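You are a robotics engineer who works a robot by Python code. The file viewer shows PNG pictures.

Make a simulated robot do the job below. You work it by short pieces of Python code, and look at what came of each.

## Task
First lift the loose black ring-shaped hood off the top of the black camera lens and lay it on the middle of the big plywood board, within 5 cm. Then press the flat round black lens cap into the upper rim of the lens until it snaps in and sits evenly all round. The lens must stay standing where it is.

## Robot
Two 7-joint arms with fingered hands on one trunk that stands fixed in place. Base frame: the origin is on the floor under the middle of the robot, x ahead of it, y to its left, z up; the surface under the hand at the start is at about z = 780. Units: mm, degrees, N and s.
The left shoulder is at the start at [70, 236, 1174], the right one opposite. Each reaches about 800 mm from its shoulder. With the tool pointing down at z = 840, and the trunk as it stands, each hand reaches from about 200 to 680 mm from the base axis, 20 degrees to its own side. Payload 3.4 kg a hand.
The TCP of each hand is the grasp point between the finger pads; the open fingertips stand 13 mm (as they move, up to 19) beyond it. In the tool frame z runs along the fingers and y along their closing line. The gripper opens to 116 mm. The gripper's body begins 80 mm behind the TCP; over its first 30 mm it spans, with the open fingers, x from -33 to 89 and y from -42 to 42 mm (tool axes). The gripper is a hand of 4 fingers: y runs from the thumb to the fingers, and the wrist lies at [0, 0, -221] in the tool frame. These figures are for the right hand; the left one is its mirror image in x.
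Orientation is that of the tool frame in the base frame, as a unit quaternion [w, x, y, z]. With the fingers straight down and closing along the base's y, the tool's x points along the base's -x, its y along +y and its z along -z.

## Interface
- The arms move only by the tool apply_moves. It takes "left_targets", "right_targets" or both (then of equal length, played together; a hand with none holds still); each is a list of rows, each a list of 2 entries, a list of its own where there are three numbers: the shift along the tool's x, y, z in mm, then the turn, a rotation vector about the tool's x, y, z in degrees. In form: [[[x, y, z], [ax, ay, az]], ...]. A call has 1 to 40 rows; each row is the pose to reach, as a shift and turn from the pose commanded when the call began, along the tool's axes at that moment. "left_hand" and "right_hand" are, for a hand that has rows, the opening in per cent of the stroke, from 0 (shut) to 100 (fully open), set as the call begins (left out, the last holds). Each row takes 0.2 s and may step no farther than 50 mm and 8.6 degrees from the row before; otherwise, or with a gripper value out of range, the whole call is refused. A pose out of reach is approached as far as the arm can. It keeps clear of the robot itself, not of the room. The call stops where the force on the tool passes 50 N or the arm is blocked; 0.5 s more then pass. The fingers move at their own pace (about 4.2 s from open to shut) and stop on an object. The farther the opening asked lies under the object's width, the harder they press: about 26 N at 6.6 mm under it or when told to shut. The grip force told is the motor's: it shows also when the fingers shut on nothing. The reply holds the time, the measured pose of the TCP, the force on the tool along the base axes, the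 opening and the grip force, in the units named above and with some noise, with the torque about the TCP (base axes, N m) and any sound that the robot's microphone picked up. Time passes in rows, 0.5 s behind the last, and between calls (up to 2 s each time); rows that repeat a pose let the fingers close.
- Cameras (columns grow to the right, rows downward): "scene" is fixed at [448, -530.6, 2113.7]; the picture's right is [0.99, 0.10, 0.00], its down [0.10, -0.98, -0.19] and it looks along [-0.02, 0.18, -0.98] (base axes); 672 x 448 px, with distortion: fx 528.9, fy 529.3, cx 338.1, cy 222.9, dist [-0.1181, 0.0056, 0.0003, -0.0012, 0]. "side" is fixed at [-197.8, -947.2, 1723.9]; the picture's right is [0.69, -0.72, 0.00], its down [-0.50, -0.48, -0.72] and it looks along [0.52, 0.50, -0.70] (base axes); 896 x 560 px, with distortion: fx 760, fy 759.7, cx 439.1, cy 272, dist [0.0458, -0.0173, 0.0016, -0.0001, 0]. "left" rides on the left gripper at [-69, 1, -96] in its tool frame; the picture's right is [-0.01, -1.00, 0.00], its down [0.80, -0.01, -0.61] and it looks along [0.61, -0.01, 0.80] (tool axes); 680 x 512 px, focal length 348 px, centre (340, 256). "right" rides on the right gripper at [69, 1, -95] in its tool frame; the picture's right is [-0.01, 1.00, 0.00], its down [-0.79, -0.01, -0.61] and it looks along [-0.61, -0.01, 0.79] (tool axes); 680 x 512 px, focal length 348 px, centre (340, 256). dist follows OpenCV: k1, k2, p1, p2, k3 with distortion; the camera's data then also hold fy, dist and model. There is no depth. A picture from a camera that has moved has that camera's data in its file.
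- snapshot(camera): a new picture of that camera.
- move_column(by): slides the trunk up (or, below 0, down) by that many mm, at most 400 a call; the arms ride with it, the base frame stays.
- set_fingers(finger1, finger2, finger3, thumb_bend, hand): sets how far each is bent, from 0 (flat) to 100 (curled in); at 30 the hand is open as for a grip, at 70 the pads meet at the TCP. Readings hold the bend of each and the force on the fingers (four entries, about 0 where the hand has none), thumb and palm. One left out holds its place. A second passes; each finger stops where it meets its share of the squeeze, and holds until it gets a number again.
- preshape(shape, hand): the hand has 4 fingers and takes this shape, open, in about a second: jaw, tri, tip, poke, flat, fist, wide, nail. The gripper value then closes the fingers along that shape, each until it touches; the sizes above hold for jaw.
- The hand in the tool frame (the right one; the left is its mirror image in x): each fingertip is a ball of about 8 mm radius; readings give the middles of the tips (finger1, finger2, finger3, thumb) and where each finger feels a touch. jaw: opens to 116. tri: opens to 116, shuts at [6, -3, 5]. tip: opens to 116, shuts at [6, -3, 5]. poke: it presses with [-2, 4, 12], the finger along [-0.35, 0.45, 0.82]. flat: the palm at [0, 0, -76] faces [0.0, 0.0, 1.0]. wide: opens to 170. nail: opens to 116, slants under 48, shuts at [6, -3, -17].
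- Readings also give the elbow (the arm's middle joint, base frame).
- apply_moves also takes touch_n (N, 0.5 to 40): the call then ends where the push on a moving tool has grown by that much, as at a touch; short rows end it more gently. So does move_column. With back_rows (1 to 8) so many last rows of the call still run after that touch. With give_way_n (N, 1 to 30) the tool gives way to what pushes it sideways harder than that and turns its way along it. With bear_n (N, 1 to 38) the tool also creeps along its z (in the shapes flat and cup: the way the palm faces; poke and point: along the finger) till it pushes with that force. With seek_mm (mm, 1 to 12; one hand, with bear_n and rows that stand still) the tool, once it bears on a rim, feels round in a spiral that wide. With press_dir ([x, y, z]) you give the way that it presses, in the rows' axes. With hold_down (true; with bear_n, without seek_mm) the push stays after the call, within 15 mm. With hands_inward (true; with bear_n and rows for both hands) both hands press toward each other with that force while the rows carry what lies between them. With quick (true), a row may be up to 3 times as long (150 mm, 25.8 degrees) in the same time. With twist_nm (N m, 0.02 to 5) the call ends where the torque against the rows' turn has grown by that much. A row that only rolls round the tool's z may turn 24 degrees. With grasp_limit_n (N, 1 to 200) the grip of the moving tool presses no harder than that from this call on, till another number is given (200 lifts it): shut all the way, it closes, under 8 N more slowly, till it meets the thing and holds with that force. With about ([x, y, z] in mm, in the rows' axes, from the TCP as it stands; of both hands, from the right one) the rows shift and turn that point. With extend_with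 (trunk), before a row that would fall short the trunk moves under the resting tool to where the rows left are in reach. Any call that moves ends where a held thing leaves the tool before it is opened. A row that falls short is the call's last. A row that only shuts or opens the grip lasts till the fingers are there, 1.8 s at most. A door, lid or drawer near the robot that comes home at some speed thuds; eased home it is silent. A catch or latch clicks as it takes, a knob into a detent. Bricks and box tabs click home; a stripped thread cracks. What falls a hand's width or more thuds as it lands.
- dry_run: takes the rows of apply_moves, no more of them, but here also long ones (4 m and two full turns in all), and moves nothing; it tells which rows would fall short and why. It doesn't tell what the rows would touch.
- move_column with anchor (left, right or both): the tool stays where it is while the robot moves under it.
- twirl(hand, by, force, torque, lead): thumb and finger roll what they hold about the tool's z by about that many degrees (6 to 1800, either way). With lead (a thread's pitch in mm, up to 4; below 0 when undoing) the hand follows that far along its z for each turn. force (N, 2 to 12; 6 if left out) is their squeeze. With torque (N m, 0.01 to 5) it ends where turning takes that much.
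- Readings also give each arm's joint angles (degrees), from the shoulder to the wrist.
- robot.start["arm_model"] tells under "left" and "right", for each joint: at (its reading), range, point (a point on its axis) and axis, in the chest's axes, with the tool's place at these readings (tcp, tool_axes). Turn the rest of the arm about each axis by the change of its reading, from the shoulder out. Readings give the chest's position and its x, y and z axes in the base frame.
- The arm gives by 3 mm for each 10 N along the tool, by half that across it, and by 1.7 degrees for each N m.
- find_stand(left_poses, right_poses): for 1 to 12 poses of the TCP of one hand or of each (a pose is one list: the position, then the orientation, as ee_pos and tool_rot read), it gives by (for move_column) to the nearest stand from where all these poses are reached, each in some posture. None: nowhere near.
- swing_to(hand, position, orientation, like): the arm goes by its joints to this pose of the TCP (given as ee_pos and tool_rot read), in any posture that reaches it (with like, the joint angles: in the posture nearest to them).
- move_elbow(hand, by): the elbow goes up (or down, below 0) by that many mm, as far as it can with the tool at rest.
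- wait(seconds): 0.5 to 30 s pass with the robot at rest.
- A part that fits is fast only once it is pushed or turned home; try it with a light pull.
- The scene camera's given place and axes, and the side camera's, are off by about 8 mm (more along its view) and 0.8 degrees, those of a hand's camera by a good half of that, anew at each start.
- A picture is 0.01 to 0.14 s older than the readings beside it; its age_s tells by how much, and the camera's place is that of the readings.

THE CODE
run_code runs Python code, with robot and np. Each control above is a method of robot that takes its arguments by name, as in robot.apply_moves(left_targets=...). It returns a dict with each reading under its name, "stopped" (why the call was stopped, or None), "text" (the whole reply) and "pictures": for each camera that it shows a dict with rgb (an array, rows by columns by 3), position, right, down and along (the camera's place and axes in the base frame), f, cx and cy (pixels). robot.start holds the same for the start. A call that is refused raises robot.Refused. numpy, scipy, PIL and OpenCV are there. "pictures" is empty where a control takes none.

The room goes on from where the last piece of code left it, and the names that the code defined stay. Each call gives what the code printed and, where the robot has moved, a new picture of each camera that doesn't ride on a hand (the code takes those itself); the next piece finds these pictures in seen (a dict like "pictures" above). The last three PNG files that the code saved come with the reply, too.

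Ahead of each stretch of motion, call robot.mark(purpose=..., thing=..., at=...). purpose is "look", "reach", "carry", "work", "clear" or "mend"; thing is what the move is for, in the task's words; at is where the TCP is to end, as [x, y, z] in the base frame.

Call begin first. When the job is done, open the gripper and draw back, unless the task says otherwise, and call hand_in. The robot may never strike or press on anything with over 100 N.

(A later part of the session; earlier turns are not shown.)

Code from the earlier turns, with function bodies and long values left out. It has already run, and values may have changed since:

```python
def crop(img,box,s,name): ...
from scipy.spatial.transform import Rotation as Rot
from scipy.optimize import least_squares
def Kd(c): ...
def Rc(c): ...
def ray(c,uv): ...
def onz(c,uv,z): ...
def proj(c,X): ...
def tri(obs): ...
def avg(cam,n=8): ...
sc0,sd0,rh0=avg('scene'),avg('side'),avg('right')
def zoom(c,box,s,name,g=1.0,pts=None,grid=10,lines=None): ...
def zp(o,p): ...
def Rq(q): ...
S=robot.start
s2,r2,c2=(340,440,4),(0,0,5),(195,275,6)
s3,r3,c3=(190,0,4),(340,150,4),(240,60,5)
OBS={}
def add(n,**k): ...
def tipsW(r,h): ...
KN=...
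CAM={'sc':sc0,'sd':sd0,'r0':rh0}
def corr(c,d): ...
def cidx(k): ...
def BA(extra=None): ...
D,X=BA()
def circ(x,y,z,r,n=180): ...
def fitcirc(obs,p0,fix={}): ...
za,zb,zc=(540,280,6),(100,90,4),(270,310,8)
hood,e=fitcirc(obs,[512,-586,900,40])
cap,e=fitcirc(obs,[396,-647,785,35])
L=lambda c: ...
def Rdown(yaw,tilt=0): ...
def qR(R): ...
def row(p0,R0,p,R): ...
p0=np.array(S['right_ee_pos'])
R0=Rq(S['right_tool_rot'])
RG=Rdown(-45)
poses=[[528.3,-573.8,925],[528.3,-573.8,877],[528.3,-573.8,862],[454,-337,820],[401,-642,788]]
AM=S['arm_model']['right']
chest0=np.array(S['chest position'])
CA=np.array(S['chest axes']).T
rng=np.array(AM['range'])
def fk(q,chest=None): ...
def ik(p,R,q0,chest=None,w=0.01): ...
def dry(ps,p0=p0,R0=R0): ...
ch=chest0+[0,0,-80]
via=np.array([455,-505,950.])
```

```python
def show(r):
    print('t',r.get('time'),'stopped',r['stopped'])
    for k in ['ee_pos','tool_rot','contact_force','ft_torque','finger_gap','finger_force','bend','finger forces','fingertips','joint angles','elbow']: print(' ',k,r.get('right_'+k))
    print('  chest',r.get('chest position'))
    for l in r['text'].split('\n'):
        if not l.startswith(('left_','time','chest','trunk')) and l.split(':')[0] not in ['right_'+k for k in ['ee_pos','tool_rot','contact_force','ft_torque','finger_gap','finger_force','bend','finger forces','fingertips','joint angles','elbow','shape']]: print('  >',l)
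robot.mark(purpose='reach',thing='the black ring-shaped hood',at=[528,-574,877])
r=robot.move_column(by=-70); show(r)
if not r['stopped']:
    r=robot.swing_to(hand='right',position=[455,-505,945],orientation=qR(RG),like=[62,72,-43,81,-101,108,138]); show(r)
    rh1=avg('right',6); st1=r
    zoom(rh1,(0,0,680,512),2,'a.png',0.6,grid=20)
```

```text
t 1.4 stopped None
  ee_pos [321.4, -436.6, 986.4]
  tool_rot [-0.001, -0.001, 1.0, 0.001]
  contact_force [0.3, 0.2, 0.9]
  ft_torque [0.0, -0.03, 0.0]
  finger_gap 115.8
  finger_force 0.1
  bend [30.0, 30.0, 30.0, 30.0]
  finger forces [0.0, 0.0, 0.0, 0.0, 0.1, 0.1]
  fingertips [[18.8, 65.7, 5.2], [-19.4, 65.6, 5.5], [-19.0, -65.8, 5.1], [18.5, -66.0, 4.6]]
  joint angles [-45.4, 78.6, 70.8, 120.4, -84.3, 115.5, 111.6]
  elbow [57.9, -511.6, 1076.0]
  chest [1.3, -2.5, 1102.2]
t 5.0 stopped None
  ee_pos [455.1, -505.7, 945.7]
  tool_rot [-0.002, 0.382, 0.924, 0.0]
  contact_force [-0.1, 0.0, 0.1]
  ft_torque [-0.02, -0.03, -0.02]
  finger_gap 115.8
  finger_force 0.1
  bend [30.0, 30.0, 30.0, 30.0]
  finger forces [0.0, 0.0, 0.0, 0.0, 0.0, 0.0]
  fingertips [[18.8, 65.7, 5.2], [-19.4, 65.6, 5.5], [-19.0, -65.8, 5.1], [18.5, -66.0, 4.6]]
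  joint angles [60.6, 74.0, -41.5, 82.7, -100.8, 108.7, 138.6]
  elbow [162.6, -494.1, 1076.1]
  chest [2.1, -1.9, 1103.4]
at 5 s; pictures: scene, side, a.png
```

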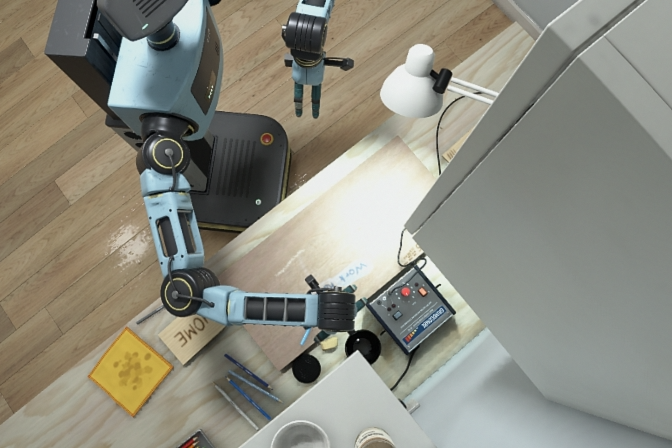

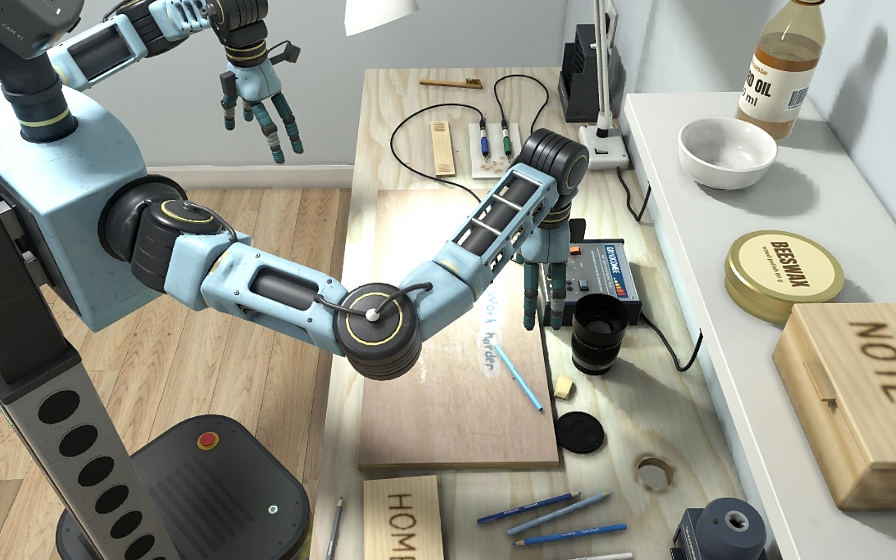

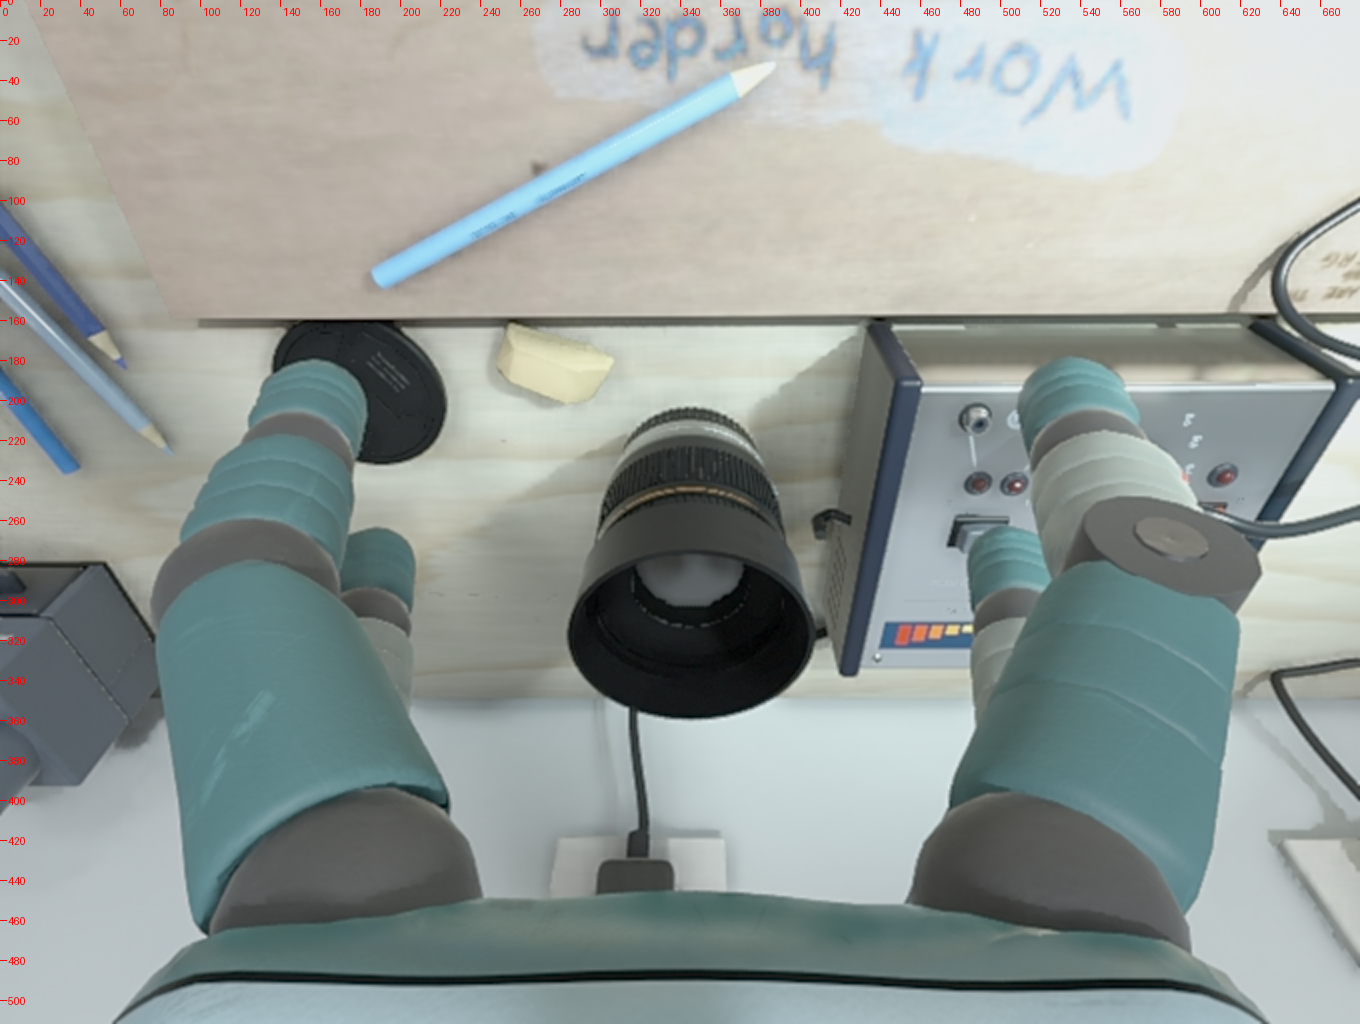

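```python
CAM['r1']=rh1
C={k:corr(c,D[cidx(k)]) for k,c in CAM.items()}
pp=proj(C['r1'],np.array(list(X.values())))
def ball(c,Xc,r=8):
    d=Xc-c['position'];L=np.linalg.norm(d);d/=L;a=np.cross(d,[1,0,0.1]);a/=np.linalg.norm(a);b=np.cross(d,a)
    t=np.linspace(0,2*np.pi,40)[:,None];return proj(c,Xc+r*L/np.sqrt(L*L-r*r)*(np.cos(t)*a+np.sin(t)*b))
tw=tipsW(st1,'right')
zoom(rh1,(400,150,680,350),5,'a.png',0.7,pts=pp,lines=[ball(C['r1'],t) for t in tw]+[[(0,0),(0,1)]]+[ball(rh1,t) for t in tw])
zoom(rh1,(30,130,250,330),5,'b.png',0.7,pts=pp,lines=[ball(C['r1'],t) for t in tw]+[proj(C['r1'],circ(*cap))]+[ball(rh1,t) for t in tw])
zoom(rh1,(270,195,430,370),6,'c.png',0.45,lines=[proj(C['r1'],circ(*hood))])
```

```text
at 5 s; pictures: a.png, b.png, c.png
```

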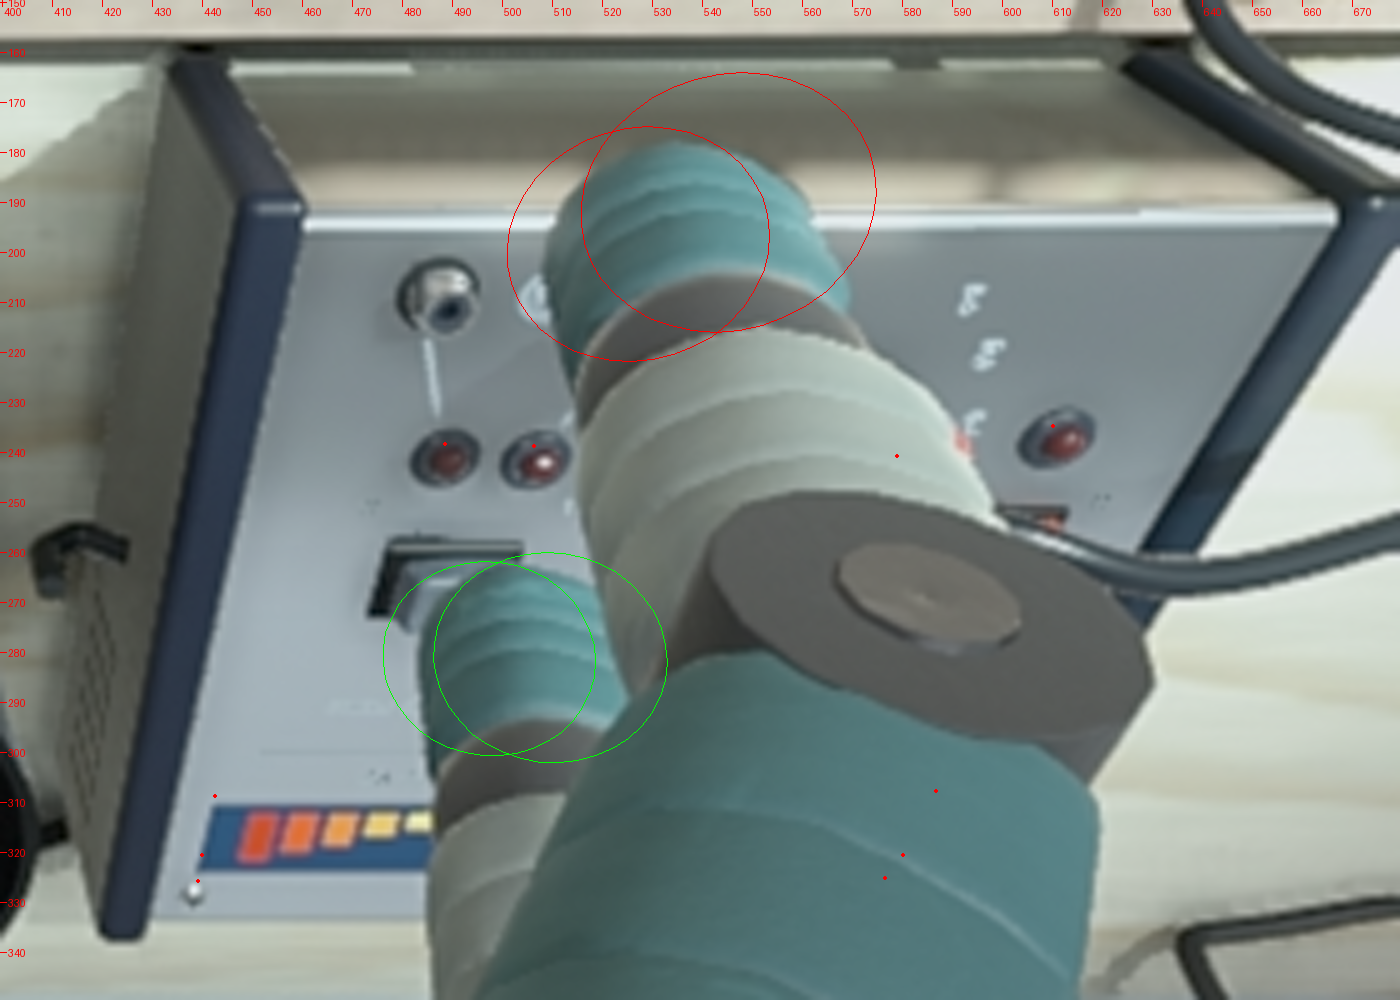

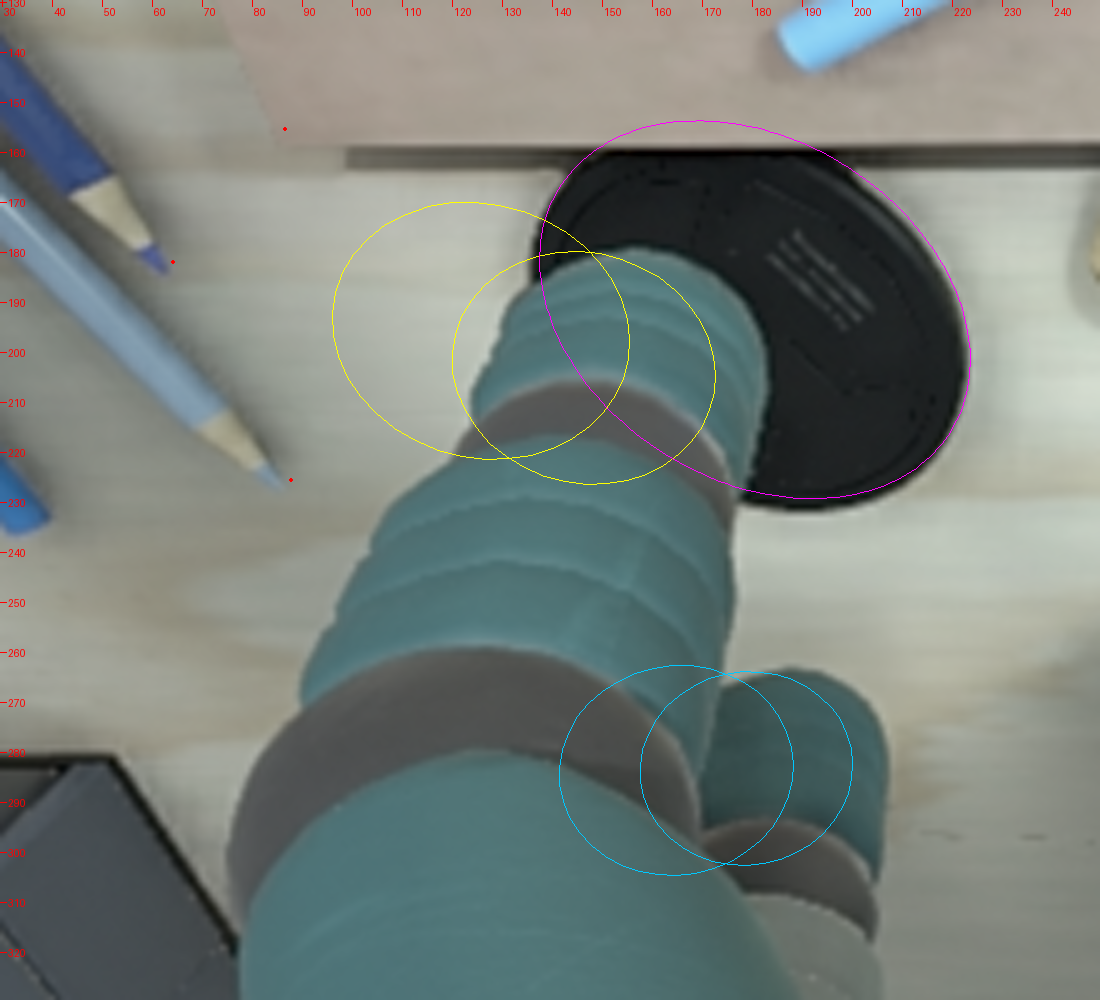

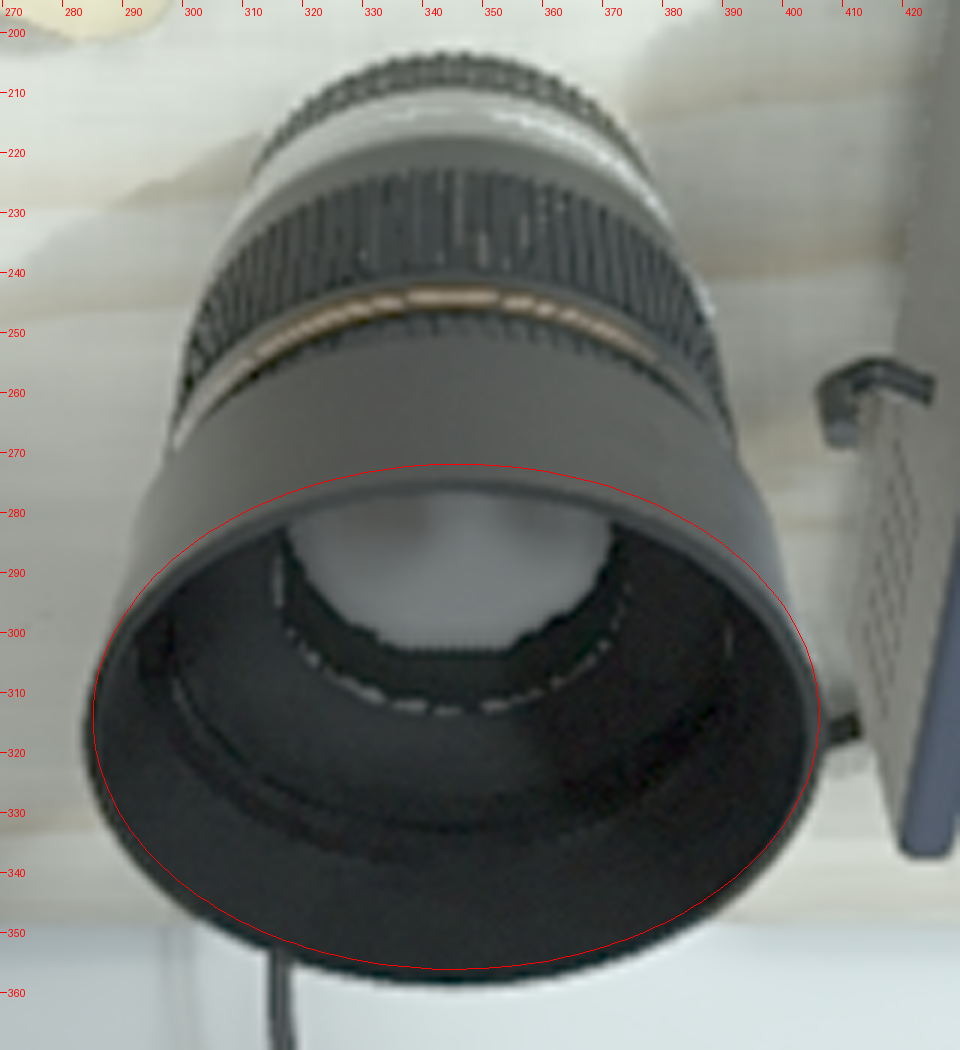

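```python
a_,b_,c_=(400,150,5),(30,130,5),(270,195,6)
for n,p in [('led1',(1060,439)),('led2',(537,461)),('led3',(446,459)),('scr1',(193,893)),('l3',(196,872)),('l4',(211,805))]: add(n,r1=zp(a_,p))
for n,p in [('ptip1',(170,275)),('ptip2',(284,492)),('bA',(277,145))]: add(n,r1=zp(b_,p))
NT=np.array([[19,66,5],[-19,66,5],[-19,-66,5],[19,-66,5.]])
Rt=Rq(st1['right_tool_rot']);pt=np.array(st1['right_ee_pos'])
camT=dict(position=Rt.T@(rh1['position']-pt),right=Rt.T@rh1['right'],down=Rt.T@rh1['down'],along=Rt.T@rh1['along'],f=348.,cx=340.,cy=256.)
print(camT); print(R0.T@(rh0['position']-p0),R0.T@rh0['right'],R0.T@rh0['along'])
print(proj(corr(camT,D[2]),NT), proj(C['r1'],tw))
TIPOBS=proj(C['r1'],tw)+np.array([[8.5,2.5],[7.2,0.8],[7.2,-0.5],[9.3,-0.5]])
def BA2():
    names=list(OBS); hk=[k for k in CAM if k[0]=='r']; nh=len(hk)
    X0=np.array([tri([(corr(CAM[k],D[cidx(k)]),uv) for k,uv in OBS[n].items()])[0] for n in names])
    def cams(p):
        Dd=p[:18].reshape(3,6); E=p[18:18+6*nh].reshape(-1,6)
        return {k:corr(c,Dd[cidx(k)]+(E[hk.index(k)] if k in hk else 0)) for k,c in CAM.items()}
    def res(p):
        Dd=p[:18].reshape(3,6); E=p[18:18+6*nh].reshape(-1,6); X=p[18+6*nh:].reshape(-1,3); C=cams(p); r=[]
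        for k in C:
            ii=[i for i,n in enumerate(names) if k in OBS[n]]
            if ii: r+=list(((proj(C[k],X[ii])-np.array([OBS[names[i]][k] for i in ii]))/0.5).ravel())
        for k,Y,uv in KN: r+=list((proj(C[k],Y)[0]-uv)/0.9)
        r+=list(((proj(corr(camT,Dd[2]),NT)-TIPOBS)/2).ravel())
        r+=list((Dd/np.array([[5,5,10,.5,.5,.5],[5,5,10,.5,.5,.5],[3,3,7,.4,.4,.4]])).ravel())
        r+=list((E/np.array([.7,.7,.7,.15,.15,.15])).ravel())
        return np.array(r)
    o=least_squares(res,np.r_[D.ravel(),np.zeros(6*nh),X0.ravel()],loss='soft_l1',f_scale=2)
    Dd=o.x[:18].reshape(3,6); X=dict(zip(names,o.x[18+6*nh:].reshape(-1,3)))
    sg=np.sqrt(np.diag(np.linalg.inv(o.jac.T@o.jac)))
    print('rms',np.sqrt(np.mean(o.fun**2)),'max',abs(o.fun).max()); print(Dd); print(sg[:18].reshape(3,6)); print(o.x[18:18+6*nh].reshape(-1,6))
    return Dd,X,cams(o.x)
D,X,C=BA2()
for n in ['bA','bC','spot','ptip1','ptip2','shelf','scr1']: print(n,X[n])
obsH=[(C['sd'],zp(za,p)) for p in [(350,81),(270,98),(218,150),(538,215),(505,140),(440,98)]]
obsH+=[(C['sc'],zp(zc,p)) for p in [(602,305),(745,158),(888,300),(645,200),(846,200),(846,403)]]
obsH+=[(C['r0'],zp(zb,p)) for p in [(500,971),(440,963),(560,964)]]
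obsH+=[(C['r1'],zp(c_,p)) for p in [(82,730),(828,730),(455,991),(455,477),(230,935),(690,930)]]
hood,e=fitcirc(obsH,[512,-586,900,40]); print('hood',hood,e)
obs=[(C['sd'],zp(za,p)) for p in [(245,372),(290,398),(335,411),(420,411),(465,395)]]+[(C['r0'],zp(zb,p)) for p in [(440,697),(465,691),(520,690),(580,712),(622,750)]]+[(C['r1'],zp(c_,p)) for p in [(452,296),(320,317),(600,325),(230,370)]]
gold,e=fitcirc(obs,[512,-586,860,37],{0:hood[0],1:hood[1]});print('gold',gold,e)
zoom(rh1,(270,195,430,370),6,'c.png',0.45,lines=[proj(C['r1'],circ(*hood)),proj(C['r1'],circ(*gold))])
pc,Rcmd=np.array([455,-505,945.]),RG
print(dry([([hood[0],hood[1],z],RG) for z in (920,877,860,920)]+[([454,-337,900],Rdown(-25)),([454,-337,815],Rdown(-25)),([454,-337,880],Rdown(-25)),([401,-642,850],RG),([401,-642,788],RG),([401,-642,900],RG),([hood[0],hood[1],900],RG),([hood[0],hood[1],865],RG)],pc,Rcmd))
```

```text
{'position': array([ 69.43,   2.  , -94.45]), 'right': array([-0.01,  1.  ,  0.  ]), 'down': array([-0.8 , -0.01, -0.61]), 'along': array([-0.61, -0.01,  0.8 ]), 'f': 348.0, 'cx': 340.0, 'cy': 256.0}
[ 68.09   0.64 -94.86] [-0.01  1.   -0.  ] [-0.61 -0.    0.79]
[[527.76 198.46]
 [498.62 281.35]
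 [178.82 283.4 ]
 [147.2  201.59]] [[526.46 198.71]
 [496.95 281.29]
 [179.39 283.23]
 [147.19 203.42]]
rms 0.5370245191764387 max 2.4037306773743694
[[  3.15  -2.79 -10.79  -0.18  -0.67   0.03]
 [ -0.71  -0.49   1.76  -0.18   0.36   0.07]
 [ -2.66  -1.06 -12.15  -0.04   0.08   0.09]]
[[4.02 3.04 3.43 0.15 0.2  0.12]
 [2.61 3.16 2.73 0.17 0.14 0.11]
 [0.76 0.65 0.68 0.22 0.22 0.16]]
[[ 0.25  0.1  -0.75 -0.01 -0.03  0.01]
 [ 0.37 -0.3   0.33 -0.02 -0.06 -0.05]]
bA [ 332.74 -655.62  797.59]
bC [573.08 -21.68 800.42]
spot [ 495.17 -283.77  800.96]
ptip1 [ 324.5  -703.84  782.32]
ptip2 [ 354.84 -733.82  782.49]
shelf [ 495.49 -565.28 1268.87]
scr1 [ 639.44 -564.66  830.87]
hood [ 526.95 -575.27  887.68   41.19] 0.7565788868145843
gold [ 526.95 -575.27  851.5    38.72] 0.5710908306353578
every row is in reach
at 5 s; pictures: scene, side, c.png
```

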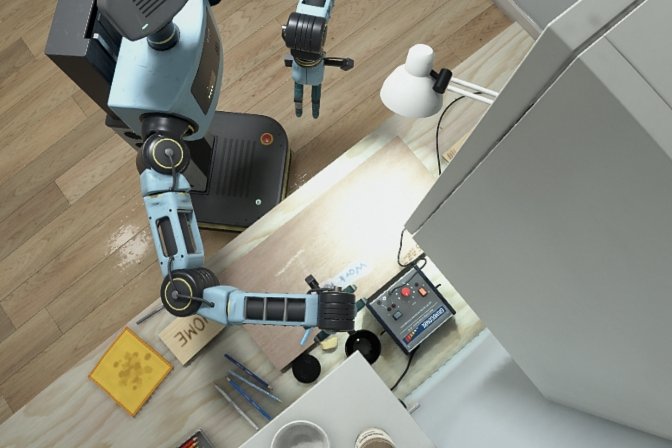

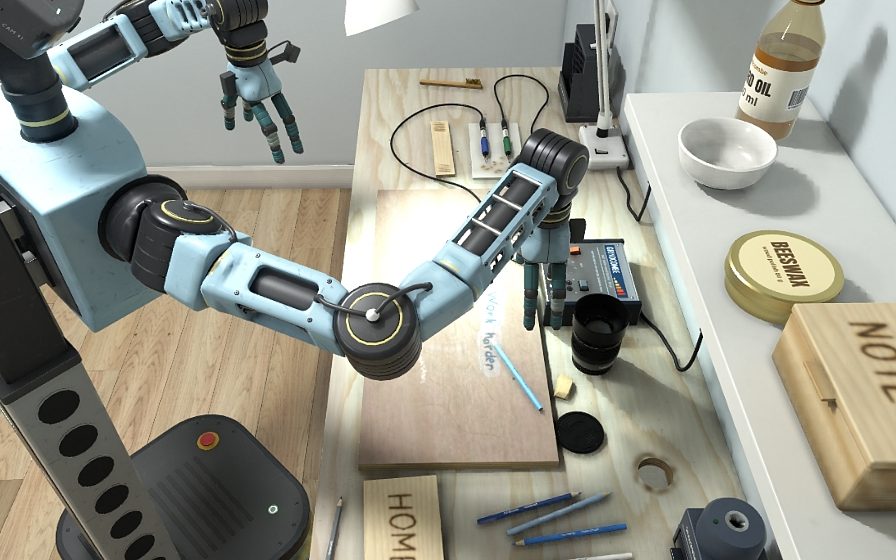

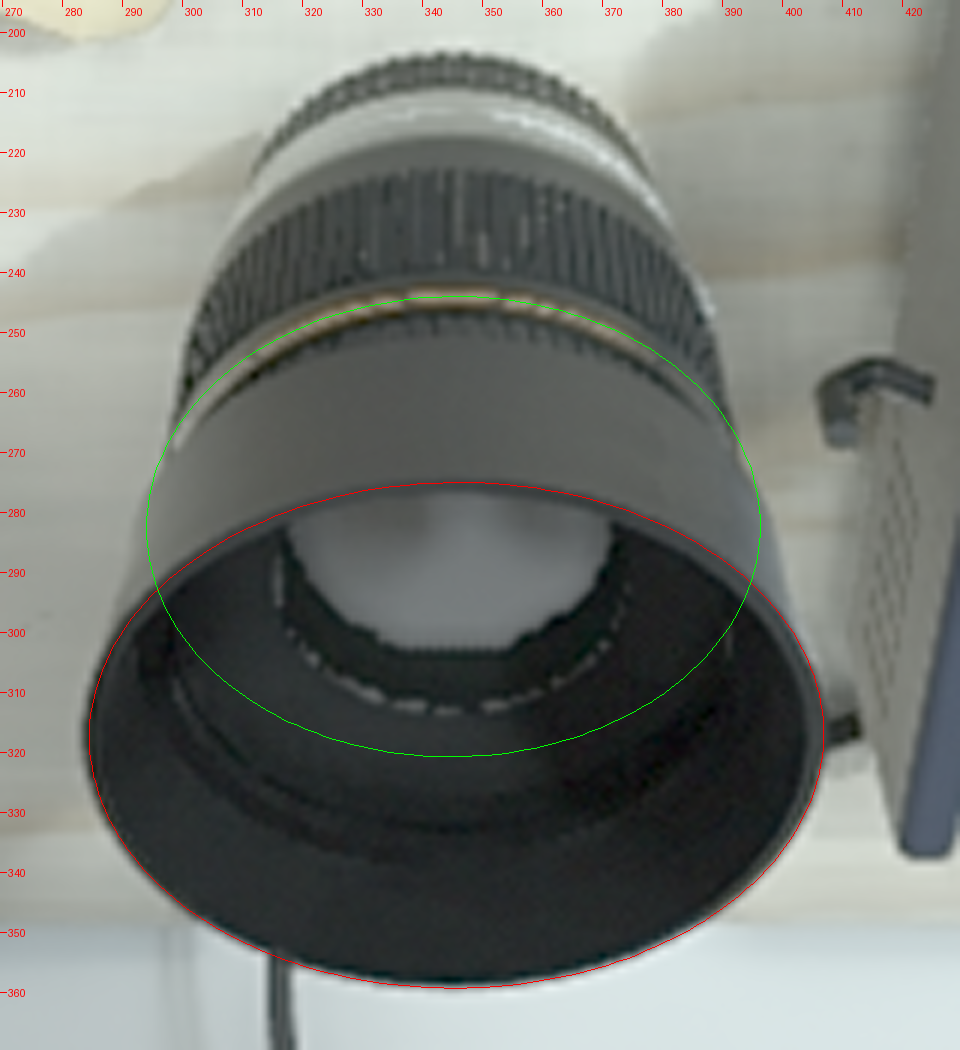

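```python
from scipy.interpolate import BSpline
from scipy.spatial.transform import Slerp
def path(ctrl,R1,n=None,speed=150,rot=(0,1)):
    """smooth curve from the commanded pose by the control points, eased at both ends"""
    cp=np.array([pc]+list(ctrl),float); k=min(2,len(cp)-1)
    kn=np.r_[np.zeros(k),np.linspace(0,1,len(cp)-k+1),np.ones(k)]
    Q=BSpline(kn,cp,k)(np.linspace(0,1,400)); s=np.r_[0,np.cumsum(np.linalg.norm(np.diff(Q,axis=0),axis=1))]
    ang=np.degrees(Rot.from_matrix(Rcmd.T@R1).magnitude())
    if n is None: n=int(max(3,np.ceil(s[-1]/speed/0.2)+1,np.ceil(ang/(rot[1]-rot[0])/4.5)))
    sl=Slerp([0,1],Rot.from_matrix([Rcmd,R1])); out=[]
    for t in np.arange(1,n+1)/n:
        e=(1-np.cos(np.pi*t))/2
        out.append((np.array([np.interp(e*s[-1],s,Q[:,j]) for j in range(3)]),sl(np.clip((e-rot[0])/(rot[1]-rot[0]),0,1)).as_matrix()))
    return out
LOG=[]
def go(ps,**kw):
    global pc,Rcmd,last
    r=robot.apply_moves(right_targets=[row(pc,Rcmd,p,R) for p,R in ps],**kw)
    if r['stopped'] or 'bear_n' in kw or 'give_way_n' in kw: pc,Rcmd=np.array(r['right_ee_pos']),Rq(r['right_tool_rot'])
    else: pc,Rcmd=np.array(ps[-1][0],float),ps[-1][1]
    last=r; LOG.append(r); show(r); return r
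H=hood[:2].copy()
robot.mark(purpose='reach',thing='the black ring-shaped hood',at=[527,-575.3,880])
r=go(path([[H[0],H[1],925],[H[0],H[1],880]],RG,speed=100),right_hand=86)
rh2=avg('right',6); st2=r
c2_=corr(rh2,D[2])
zoom(rh2,(100,60,600,460),2,'a.png',0.45,grid=20,lines=[proj(c2_,circ(*hood))]+[ball(c2_,t) for t in tipsW(r,'right')])
```

```text
t 7.3 stopped None
  ee_pos [526.2, -574.7, 880.2]
  tool_rot [-0.002, 0.382, 0.924, 0.0]
  contact_force [-0.4, 0.6, -0.6]
  ft_torque [-0.01, 0.0, 0.01]
  finger_gap 100.2
  finger_force 0.0
  bend [35.0, 35.0, 35.0, 36.0]
  finger forces [0.0, 0.1, 0.0, 0.0, 0.0, 0.0]
  fingertips [[19.2, 58.0, 4.9], [-18.1, 58.2, 4.9], [-18.8, -57.7, 5.0], [18.6, -58.3, 5.1]]
  joint angles [74.6, 52.2, -48.7, 36.0, -119.1, 98.5, 113.1]
  elbow [251.5, -440.8, 1072.8]
  chest [2.6, -1.9, 1103.4]
  > right joints allow a turn about the tool's z of: [60.0, -280.0]
at 7 s; pictures: scene, side, a.png
```

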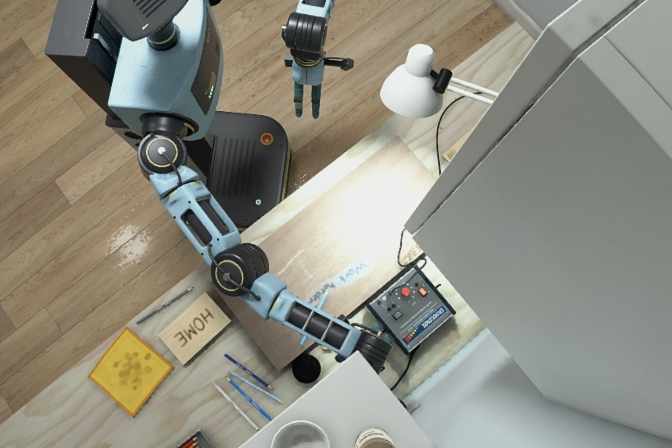

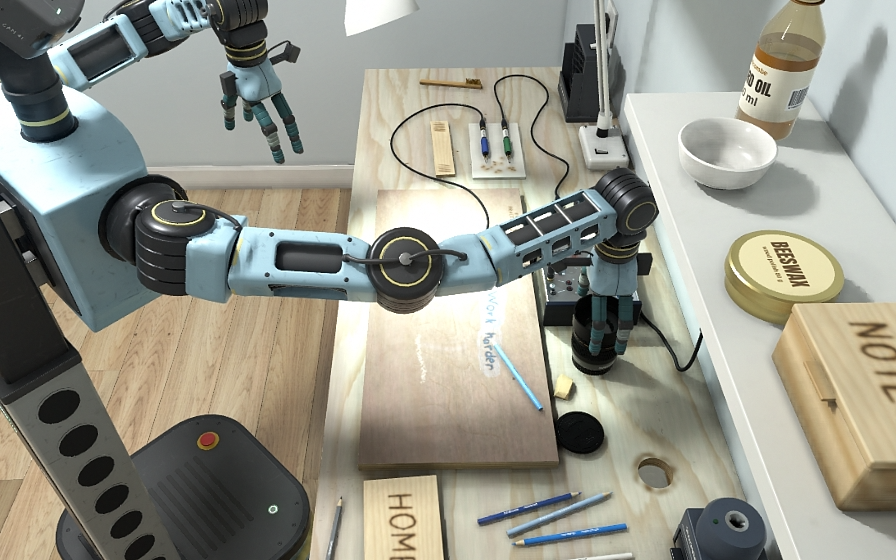

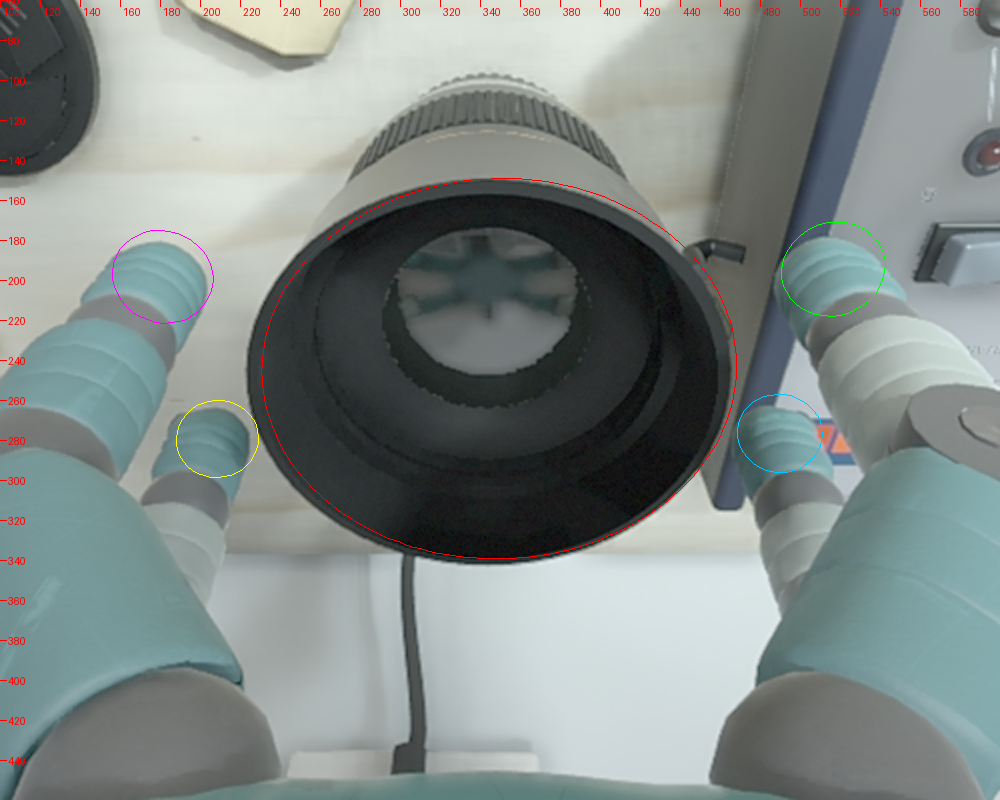

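```python
r=go([(pc,Rcmd)]*2,right_hand=55,grasp_limit_n=10)
rh3=avg('right',4); st3=r
zoom(rh3,(100,60,600,460),2,'a.png',0.45,grid=20)
sd3=avg('side',4)
zoom(sd3,(540,260,680,400),6,'b.png',0.5)
```

```text
t 8.7 stopped None
  ee_pos [526.0, -575.0, 880.1]
  tool_rot [-0.002, 0.382, 0.924, 0.0]
  contact_force [0.3, -0.6, 0.4]
  ft_torque [0.01, 0.0, 0.04]
  finger_gap 68.6
  finger_force 10.4
  bend [46.0, 46.0, 47.0, 47.0]
  finger forces [8.5, 8.4, 7.7, 0.0, 9.1, 0.0]
  fingertips [[19.6, 42.3, 5.1], [-18.7, 43.0, 5.0], [-19.1, -42.0, 5.1], [19.0, -42.5, 3.8]]
  joint angles [74.5, 52.2, -48.7, 36.0, -119.1, 98.5, 113.1]
  elbow [251.5, -440.8, 1072.8]
  chest [2.5, -2.0, 1103.4]
  > right_mean force: [-0.14, -0.32, -0.31]
  > right_touch: [[16.6, 37.4, 5.9], [-16.0, 37.6, 5.8], [-16.2, -38.1, 4.6], [17.2, -36.5, 3.3]]
  > right joints allow a turn about the tool's z of: [60.0, -280.0]
at 9 s; pictures: scene, side, a.png, b.png
```

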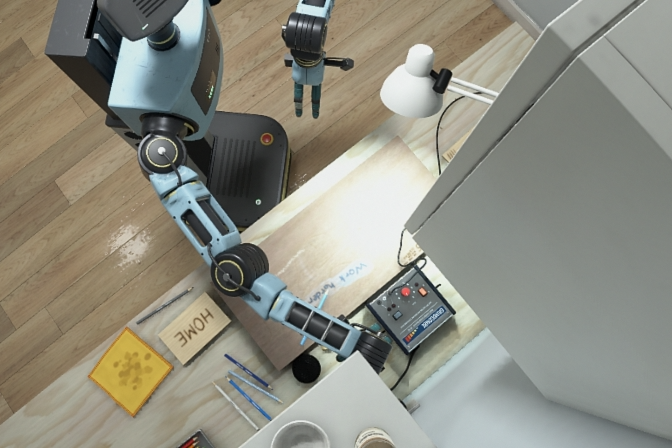

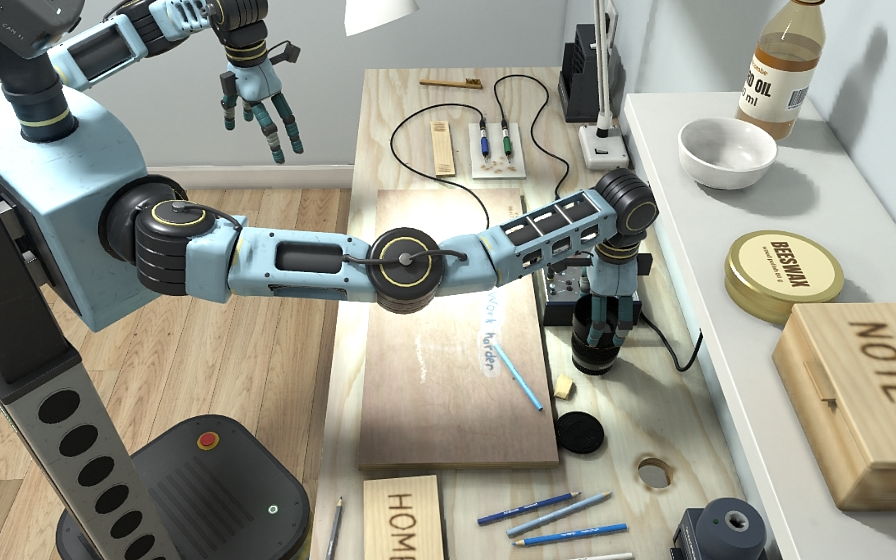

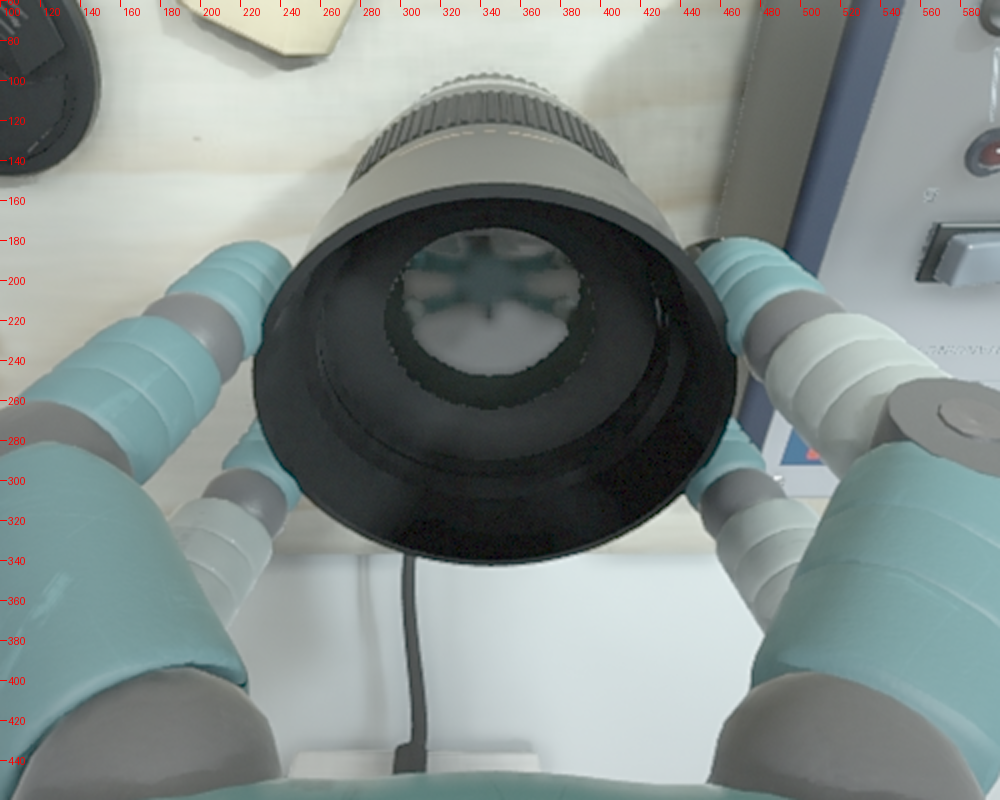

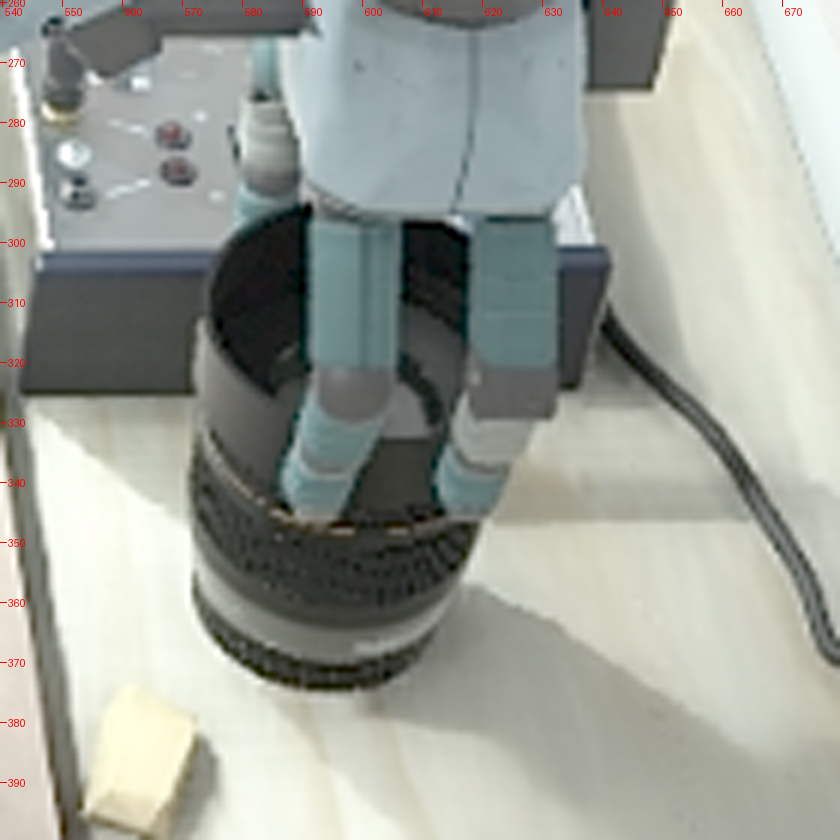

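```python
zb_=798
bA=X['bA']; bB=onz(C['sd'],zp(s2,(75,96)),zb_); bC=onz(C['sc'],OBS['bC']['sc'],zb_); bD=onz(C['sd'],zp(s3,(1316,754)),zb_)
M=(bA+bB+bC+bD)/4; print(M)
robot.mark(purpose='carry',thing='the black ring-shaped hood',at=[float(M[0]),float(M[1]),822])
r=go(path([[H[0],H[1],912]],RG,n=6))
rh4=avg('right',4); st4=r
zoom(rh4,(0,0,680,460),2,'a.png',0.45,grid=20)
sd4=avg('side',4)
zoom(sd4,(540,260,680,400),6,'b.png',0.5)
```

```text
[ 452.67 -339.09  797.9 ]
t 10.2 stopped None
  ee_pos [527.8, -576.1, 909.9]
  tool_rot [-0.002, 0.382, 0.924, 0.0]
  contact_force [0.5, 0.1, -0.4]
  ft_torque [0.01, 0.0, -0.01]
  finger_gap 68.5
  finger_force 9.7
  bend [46.0, 46.0, 47.0, 47.0]
  finger forces [8.6, 8.4, 7.8, 0.0, 9.1, 0.0]
  fingertips [[19.6, 42.3, 5.1], [-18.7, 43.0, 5.0], [-19.1, -42.0, 5.1], [19.0, -42.5, 3.8]]
  joint angles [79.1, 51.7, -49.5, 35.0, -120.5, 101.9, 112.6]
  elbow [255.4, -436.1, 1087.0]
  chest [2.6, -1.8, 1103.4]
  > right_touch: [[17.2, 37.5, 5.3], [-16.3, 38.3, 5.6], [-16.5, -38.0, 4.9], [16.7, -37.0, 3.7]]
  > right joints allow a turn about the tool's z of: [60.0, -280.0]
at 10 s; pictures: scene, side, a.png, b.png
```

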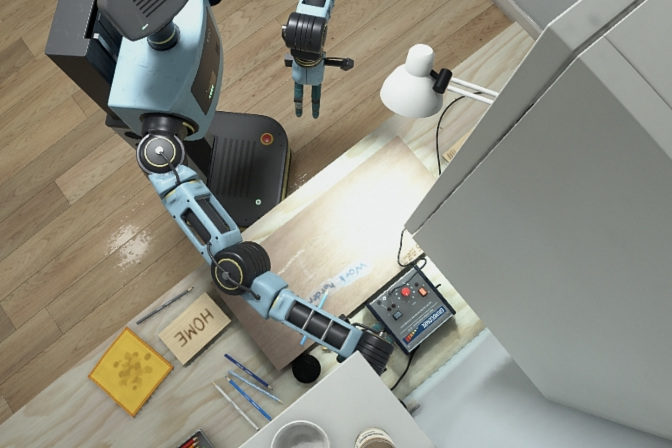

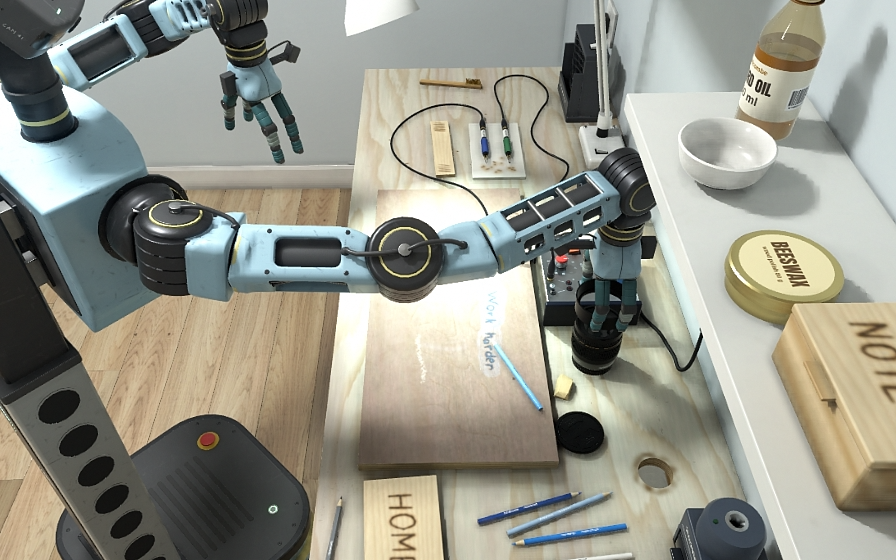

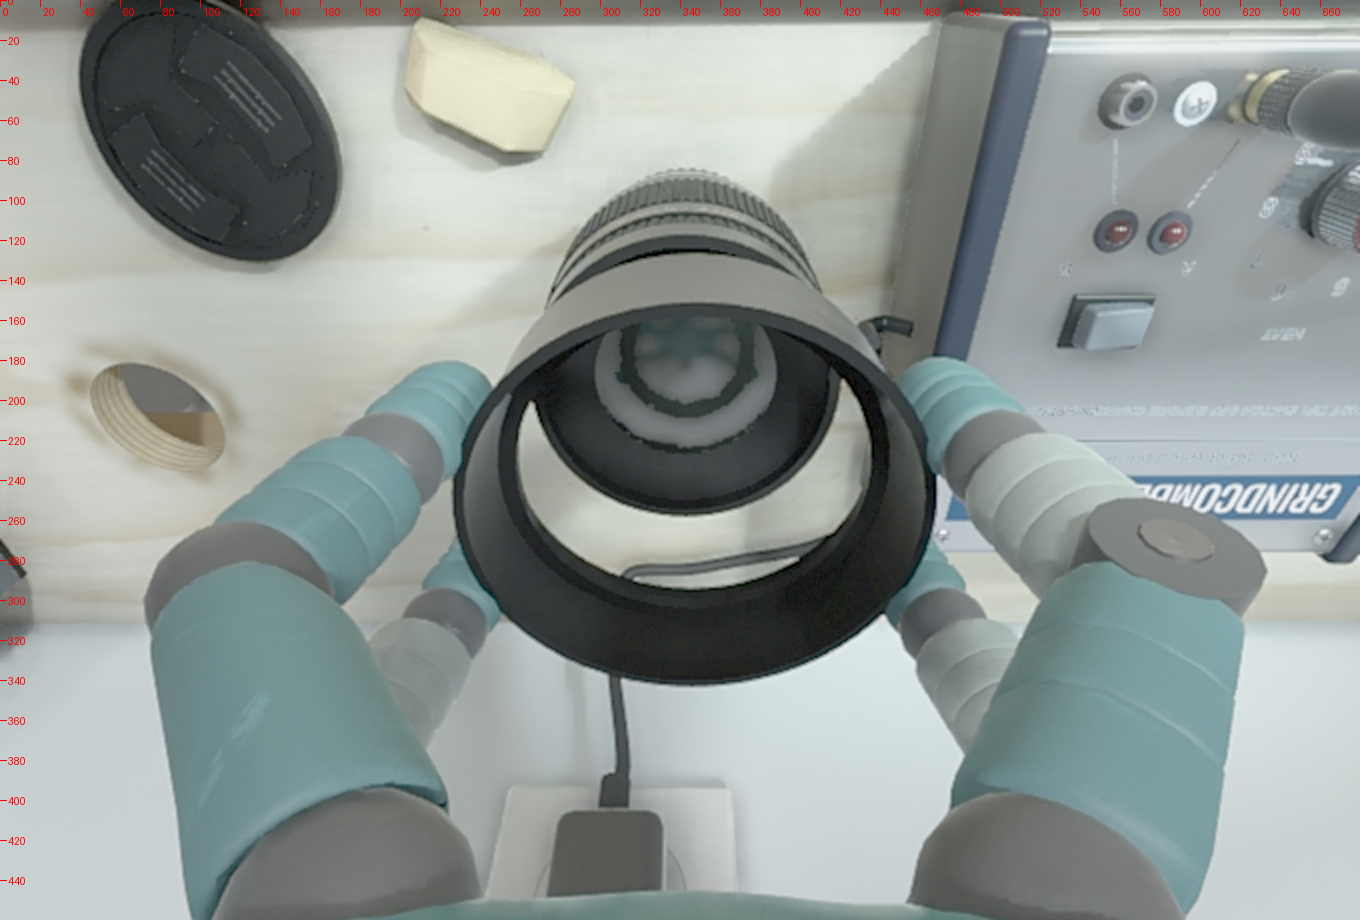

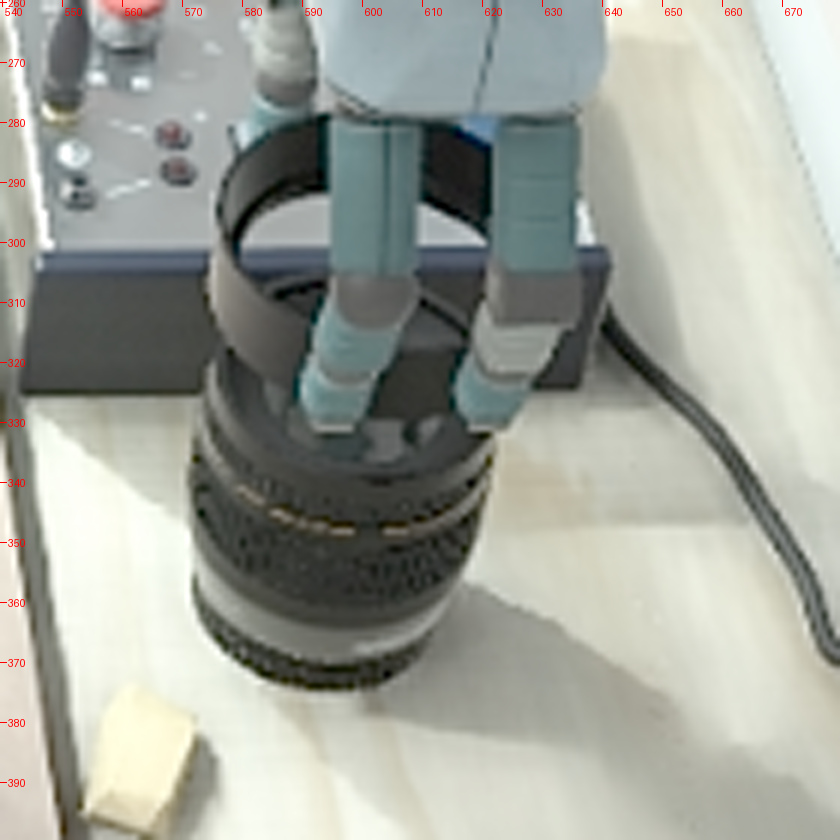

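```python
u=np.array([1,1,0])/2**.5; v=np.array([1,-1,0])/2**.5
def B(a,b,z): p=bA+a*u+b*v; p[2]=z; return p
RB=Rdown(-28)
r=go(path([B(194,-50,914),[M[0],M[1],895],[M[0],M[1],830]],RB,speed=150,rot=(0.15,0.85)))
if not r['stopped']:
    r=go([([M[0],M[1],z],RB) for z in np.arange(828,811,-2.)],touch_n=2.5)
rh5=avg('right',4); st5=r
zoom(rh5,(0,0,680,460),2,'a.png',0.6,grid=20)
sd5=avg('side',8); sc5=avg('scene',8)
zoom(sd5,(540,280,660,465),6,'b.png',0.45)
```

```text
t 13.1 stopped None
  ee_pos [451.5, -338.6, 829.7]
  tool_rot [-0.002, 0.243, 0.97, 0.0]
  contact_force [0.2, -0.4, -0.9]
  ft_torque [-0.01, 0.02, 0.01]
  finger_gap 68.5
  finger_force 10.2
  bend [46.0, 46.0, 47.0, 47.0]
  finger forces [8.6, 8.5, 7.8, 0.0, 9.1, 0.1]
  fingertips [[19.6, 42.3, 5.1], [-18.7, 43.0, 5.0], [-19.1, -42.0, 5.1], [19.0, -42.5, 3.8]]
  joint angles [47.1, 65.7, -47.6, 105.3, -105.2, 96.3, 150.5]
  elbow [180.8, -477.9, 1027.3]
  chest [2.2, -1.5, 1103.4]
  > right_touch: [[17.5, 38.0, 5.0], [-16.2, 37.7, 5.1], [-17.3, -37.0, 5.0], [17.6, -36.9, 3.8]]
  > right joints allow a turn about the tool's z of: [20.0, -320.0]
t 15.7 stopped stopped in row 9 (right hand): the force on the tool changed by as much as was asked; the commanded pose now lies on the row's line, as far along as the tool got
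  ee_pos [452.3, -337.0, 816.1]
  tool_rot [-0.001, 0.243, 0.97, 0.001]
  contact_force [0.0, -0.1, 0.7]
  ft_torque [0.0, -0.05, 0.01]
  finger_gap 68.2
  finger_force 9.6
  bend [46.0, 46.0, 47.0, 48.0]
  finger forces [8.6, 8.5, 7.9, 0.0, 9.2, 0.0]
  fingertips [[19.6, 42.3, 5.1], [-18.7, 43.0, 5.0], [-19.1, -42.0, 5.1], [19.0, -42.5, 3.8]]
  joint angles [45.6, 65.4, -48.3, 104.7, -106.4, 94.2, 150.3]
  elbow [177.9, -476.3, 1024.2]
  chest [2.1, -1.5, 1103.4]
  > right_touch: [[17.0, 37.3, 4.5], [-16.2, 38.7, 4.8], [-17.1, -36.4, 5.0], [17.5, -36.9, 4.7]]
  > right joints allow a turn about the tool's z of: [20.0, -320.0]
  > stopped in row 9 (right hand): the force on the tool changed by as much as was asked; the commanded pose now lies on the row's line, as far along as the tool got
at 16 s; pictures: scene, side, a.png, b.png
```

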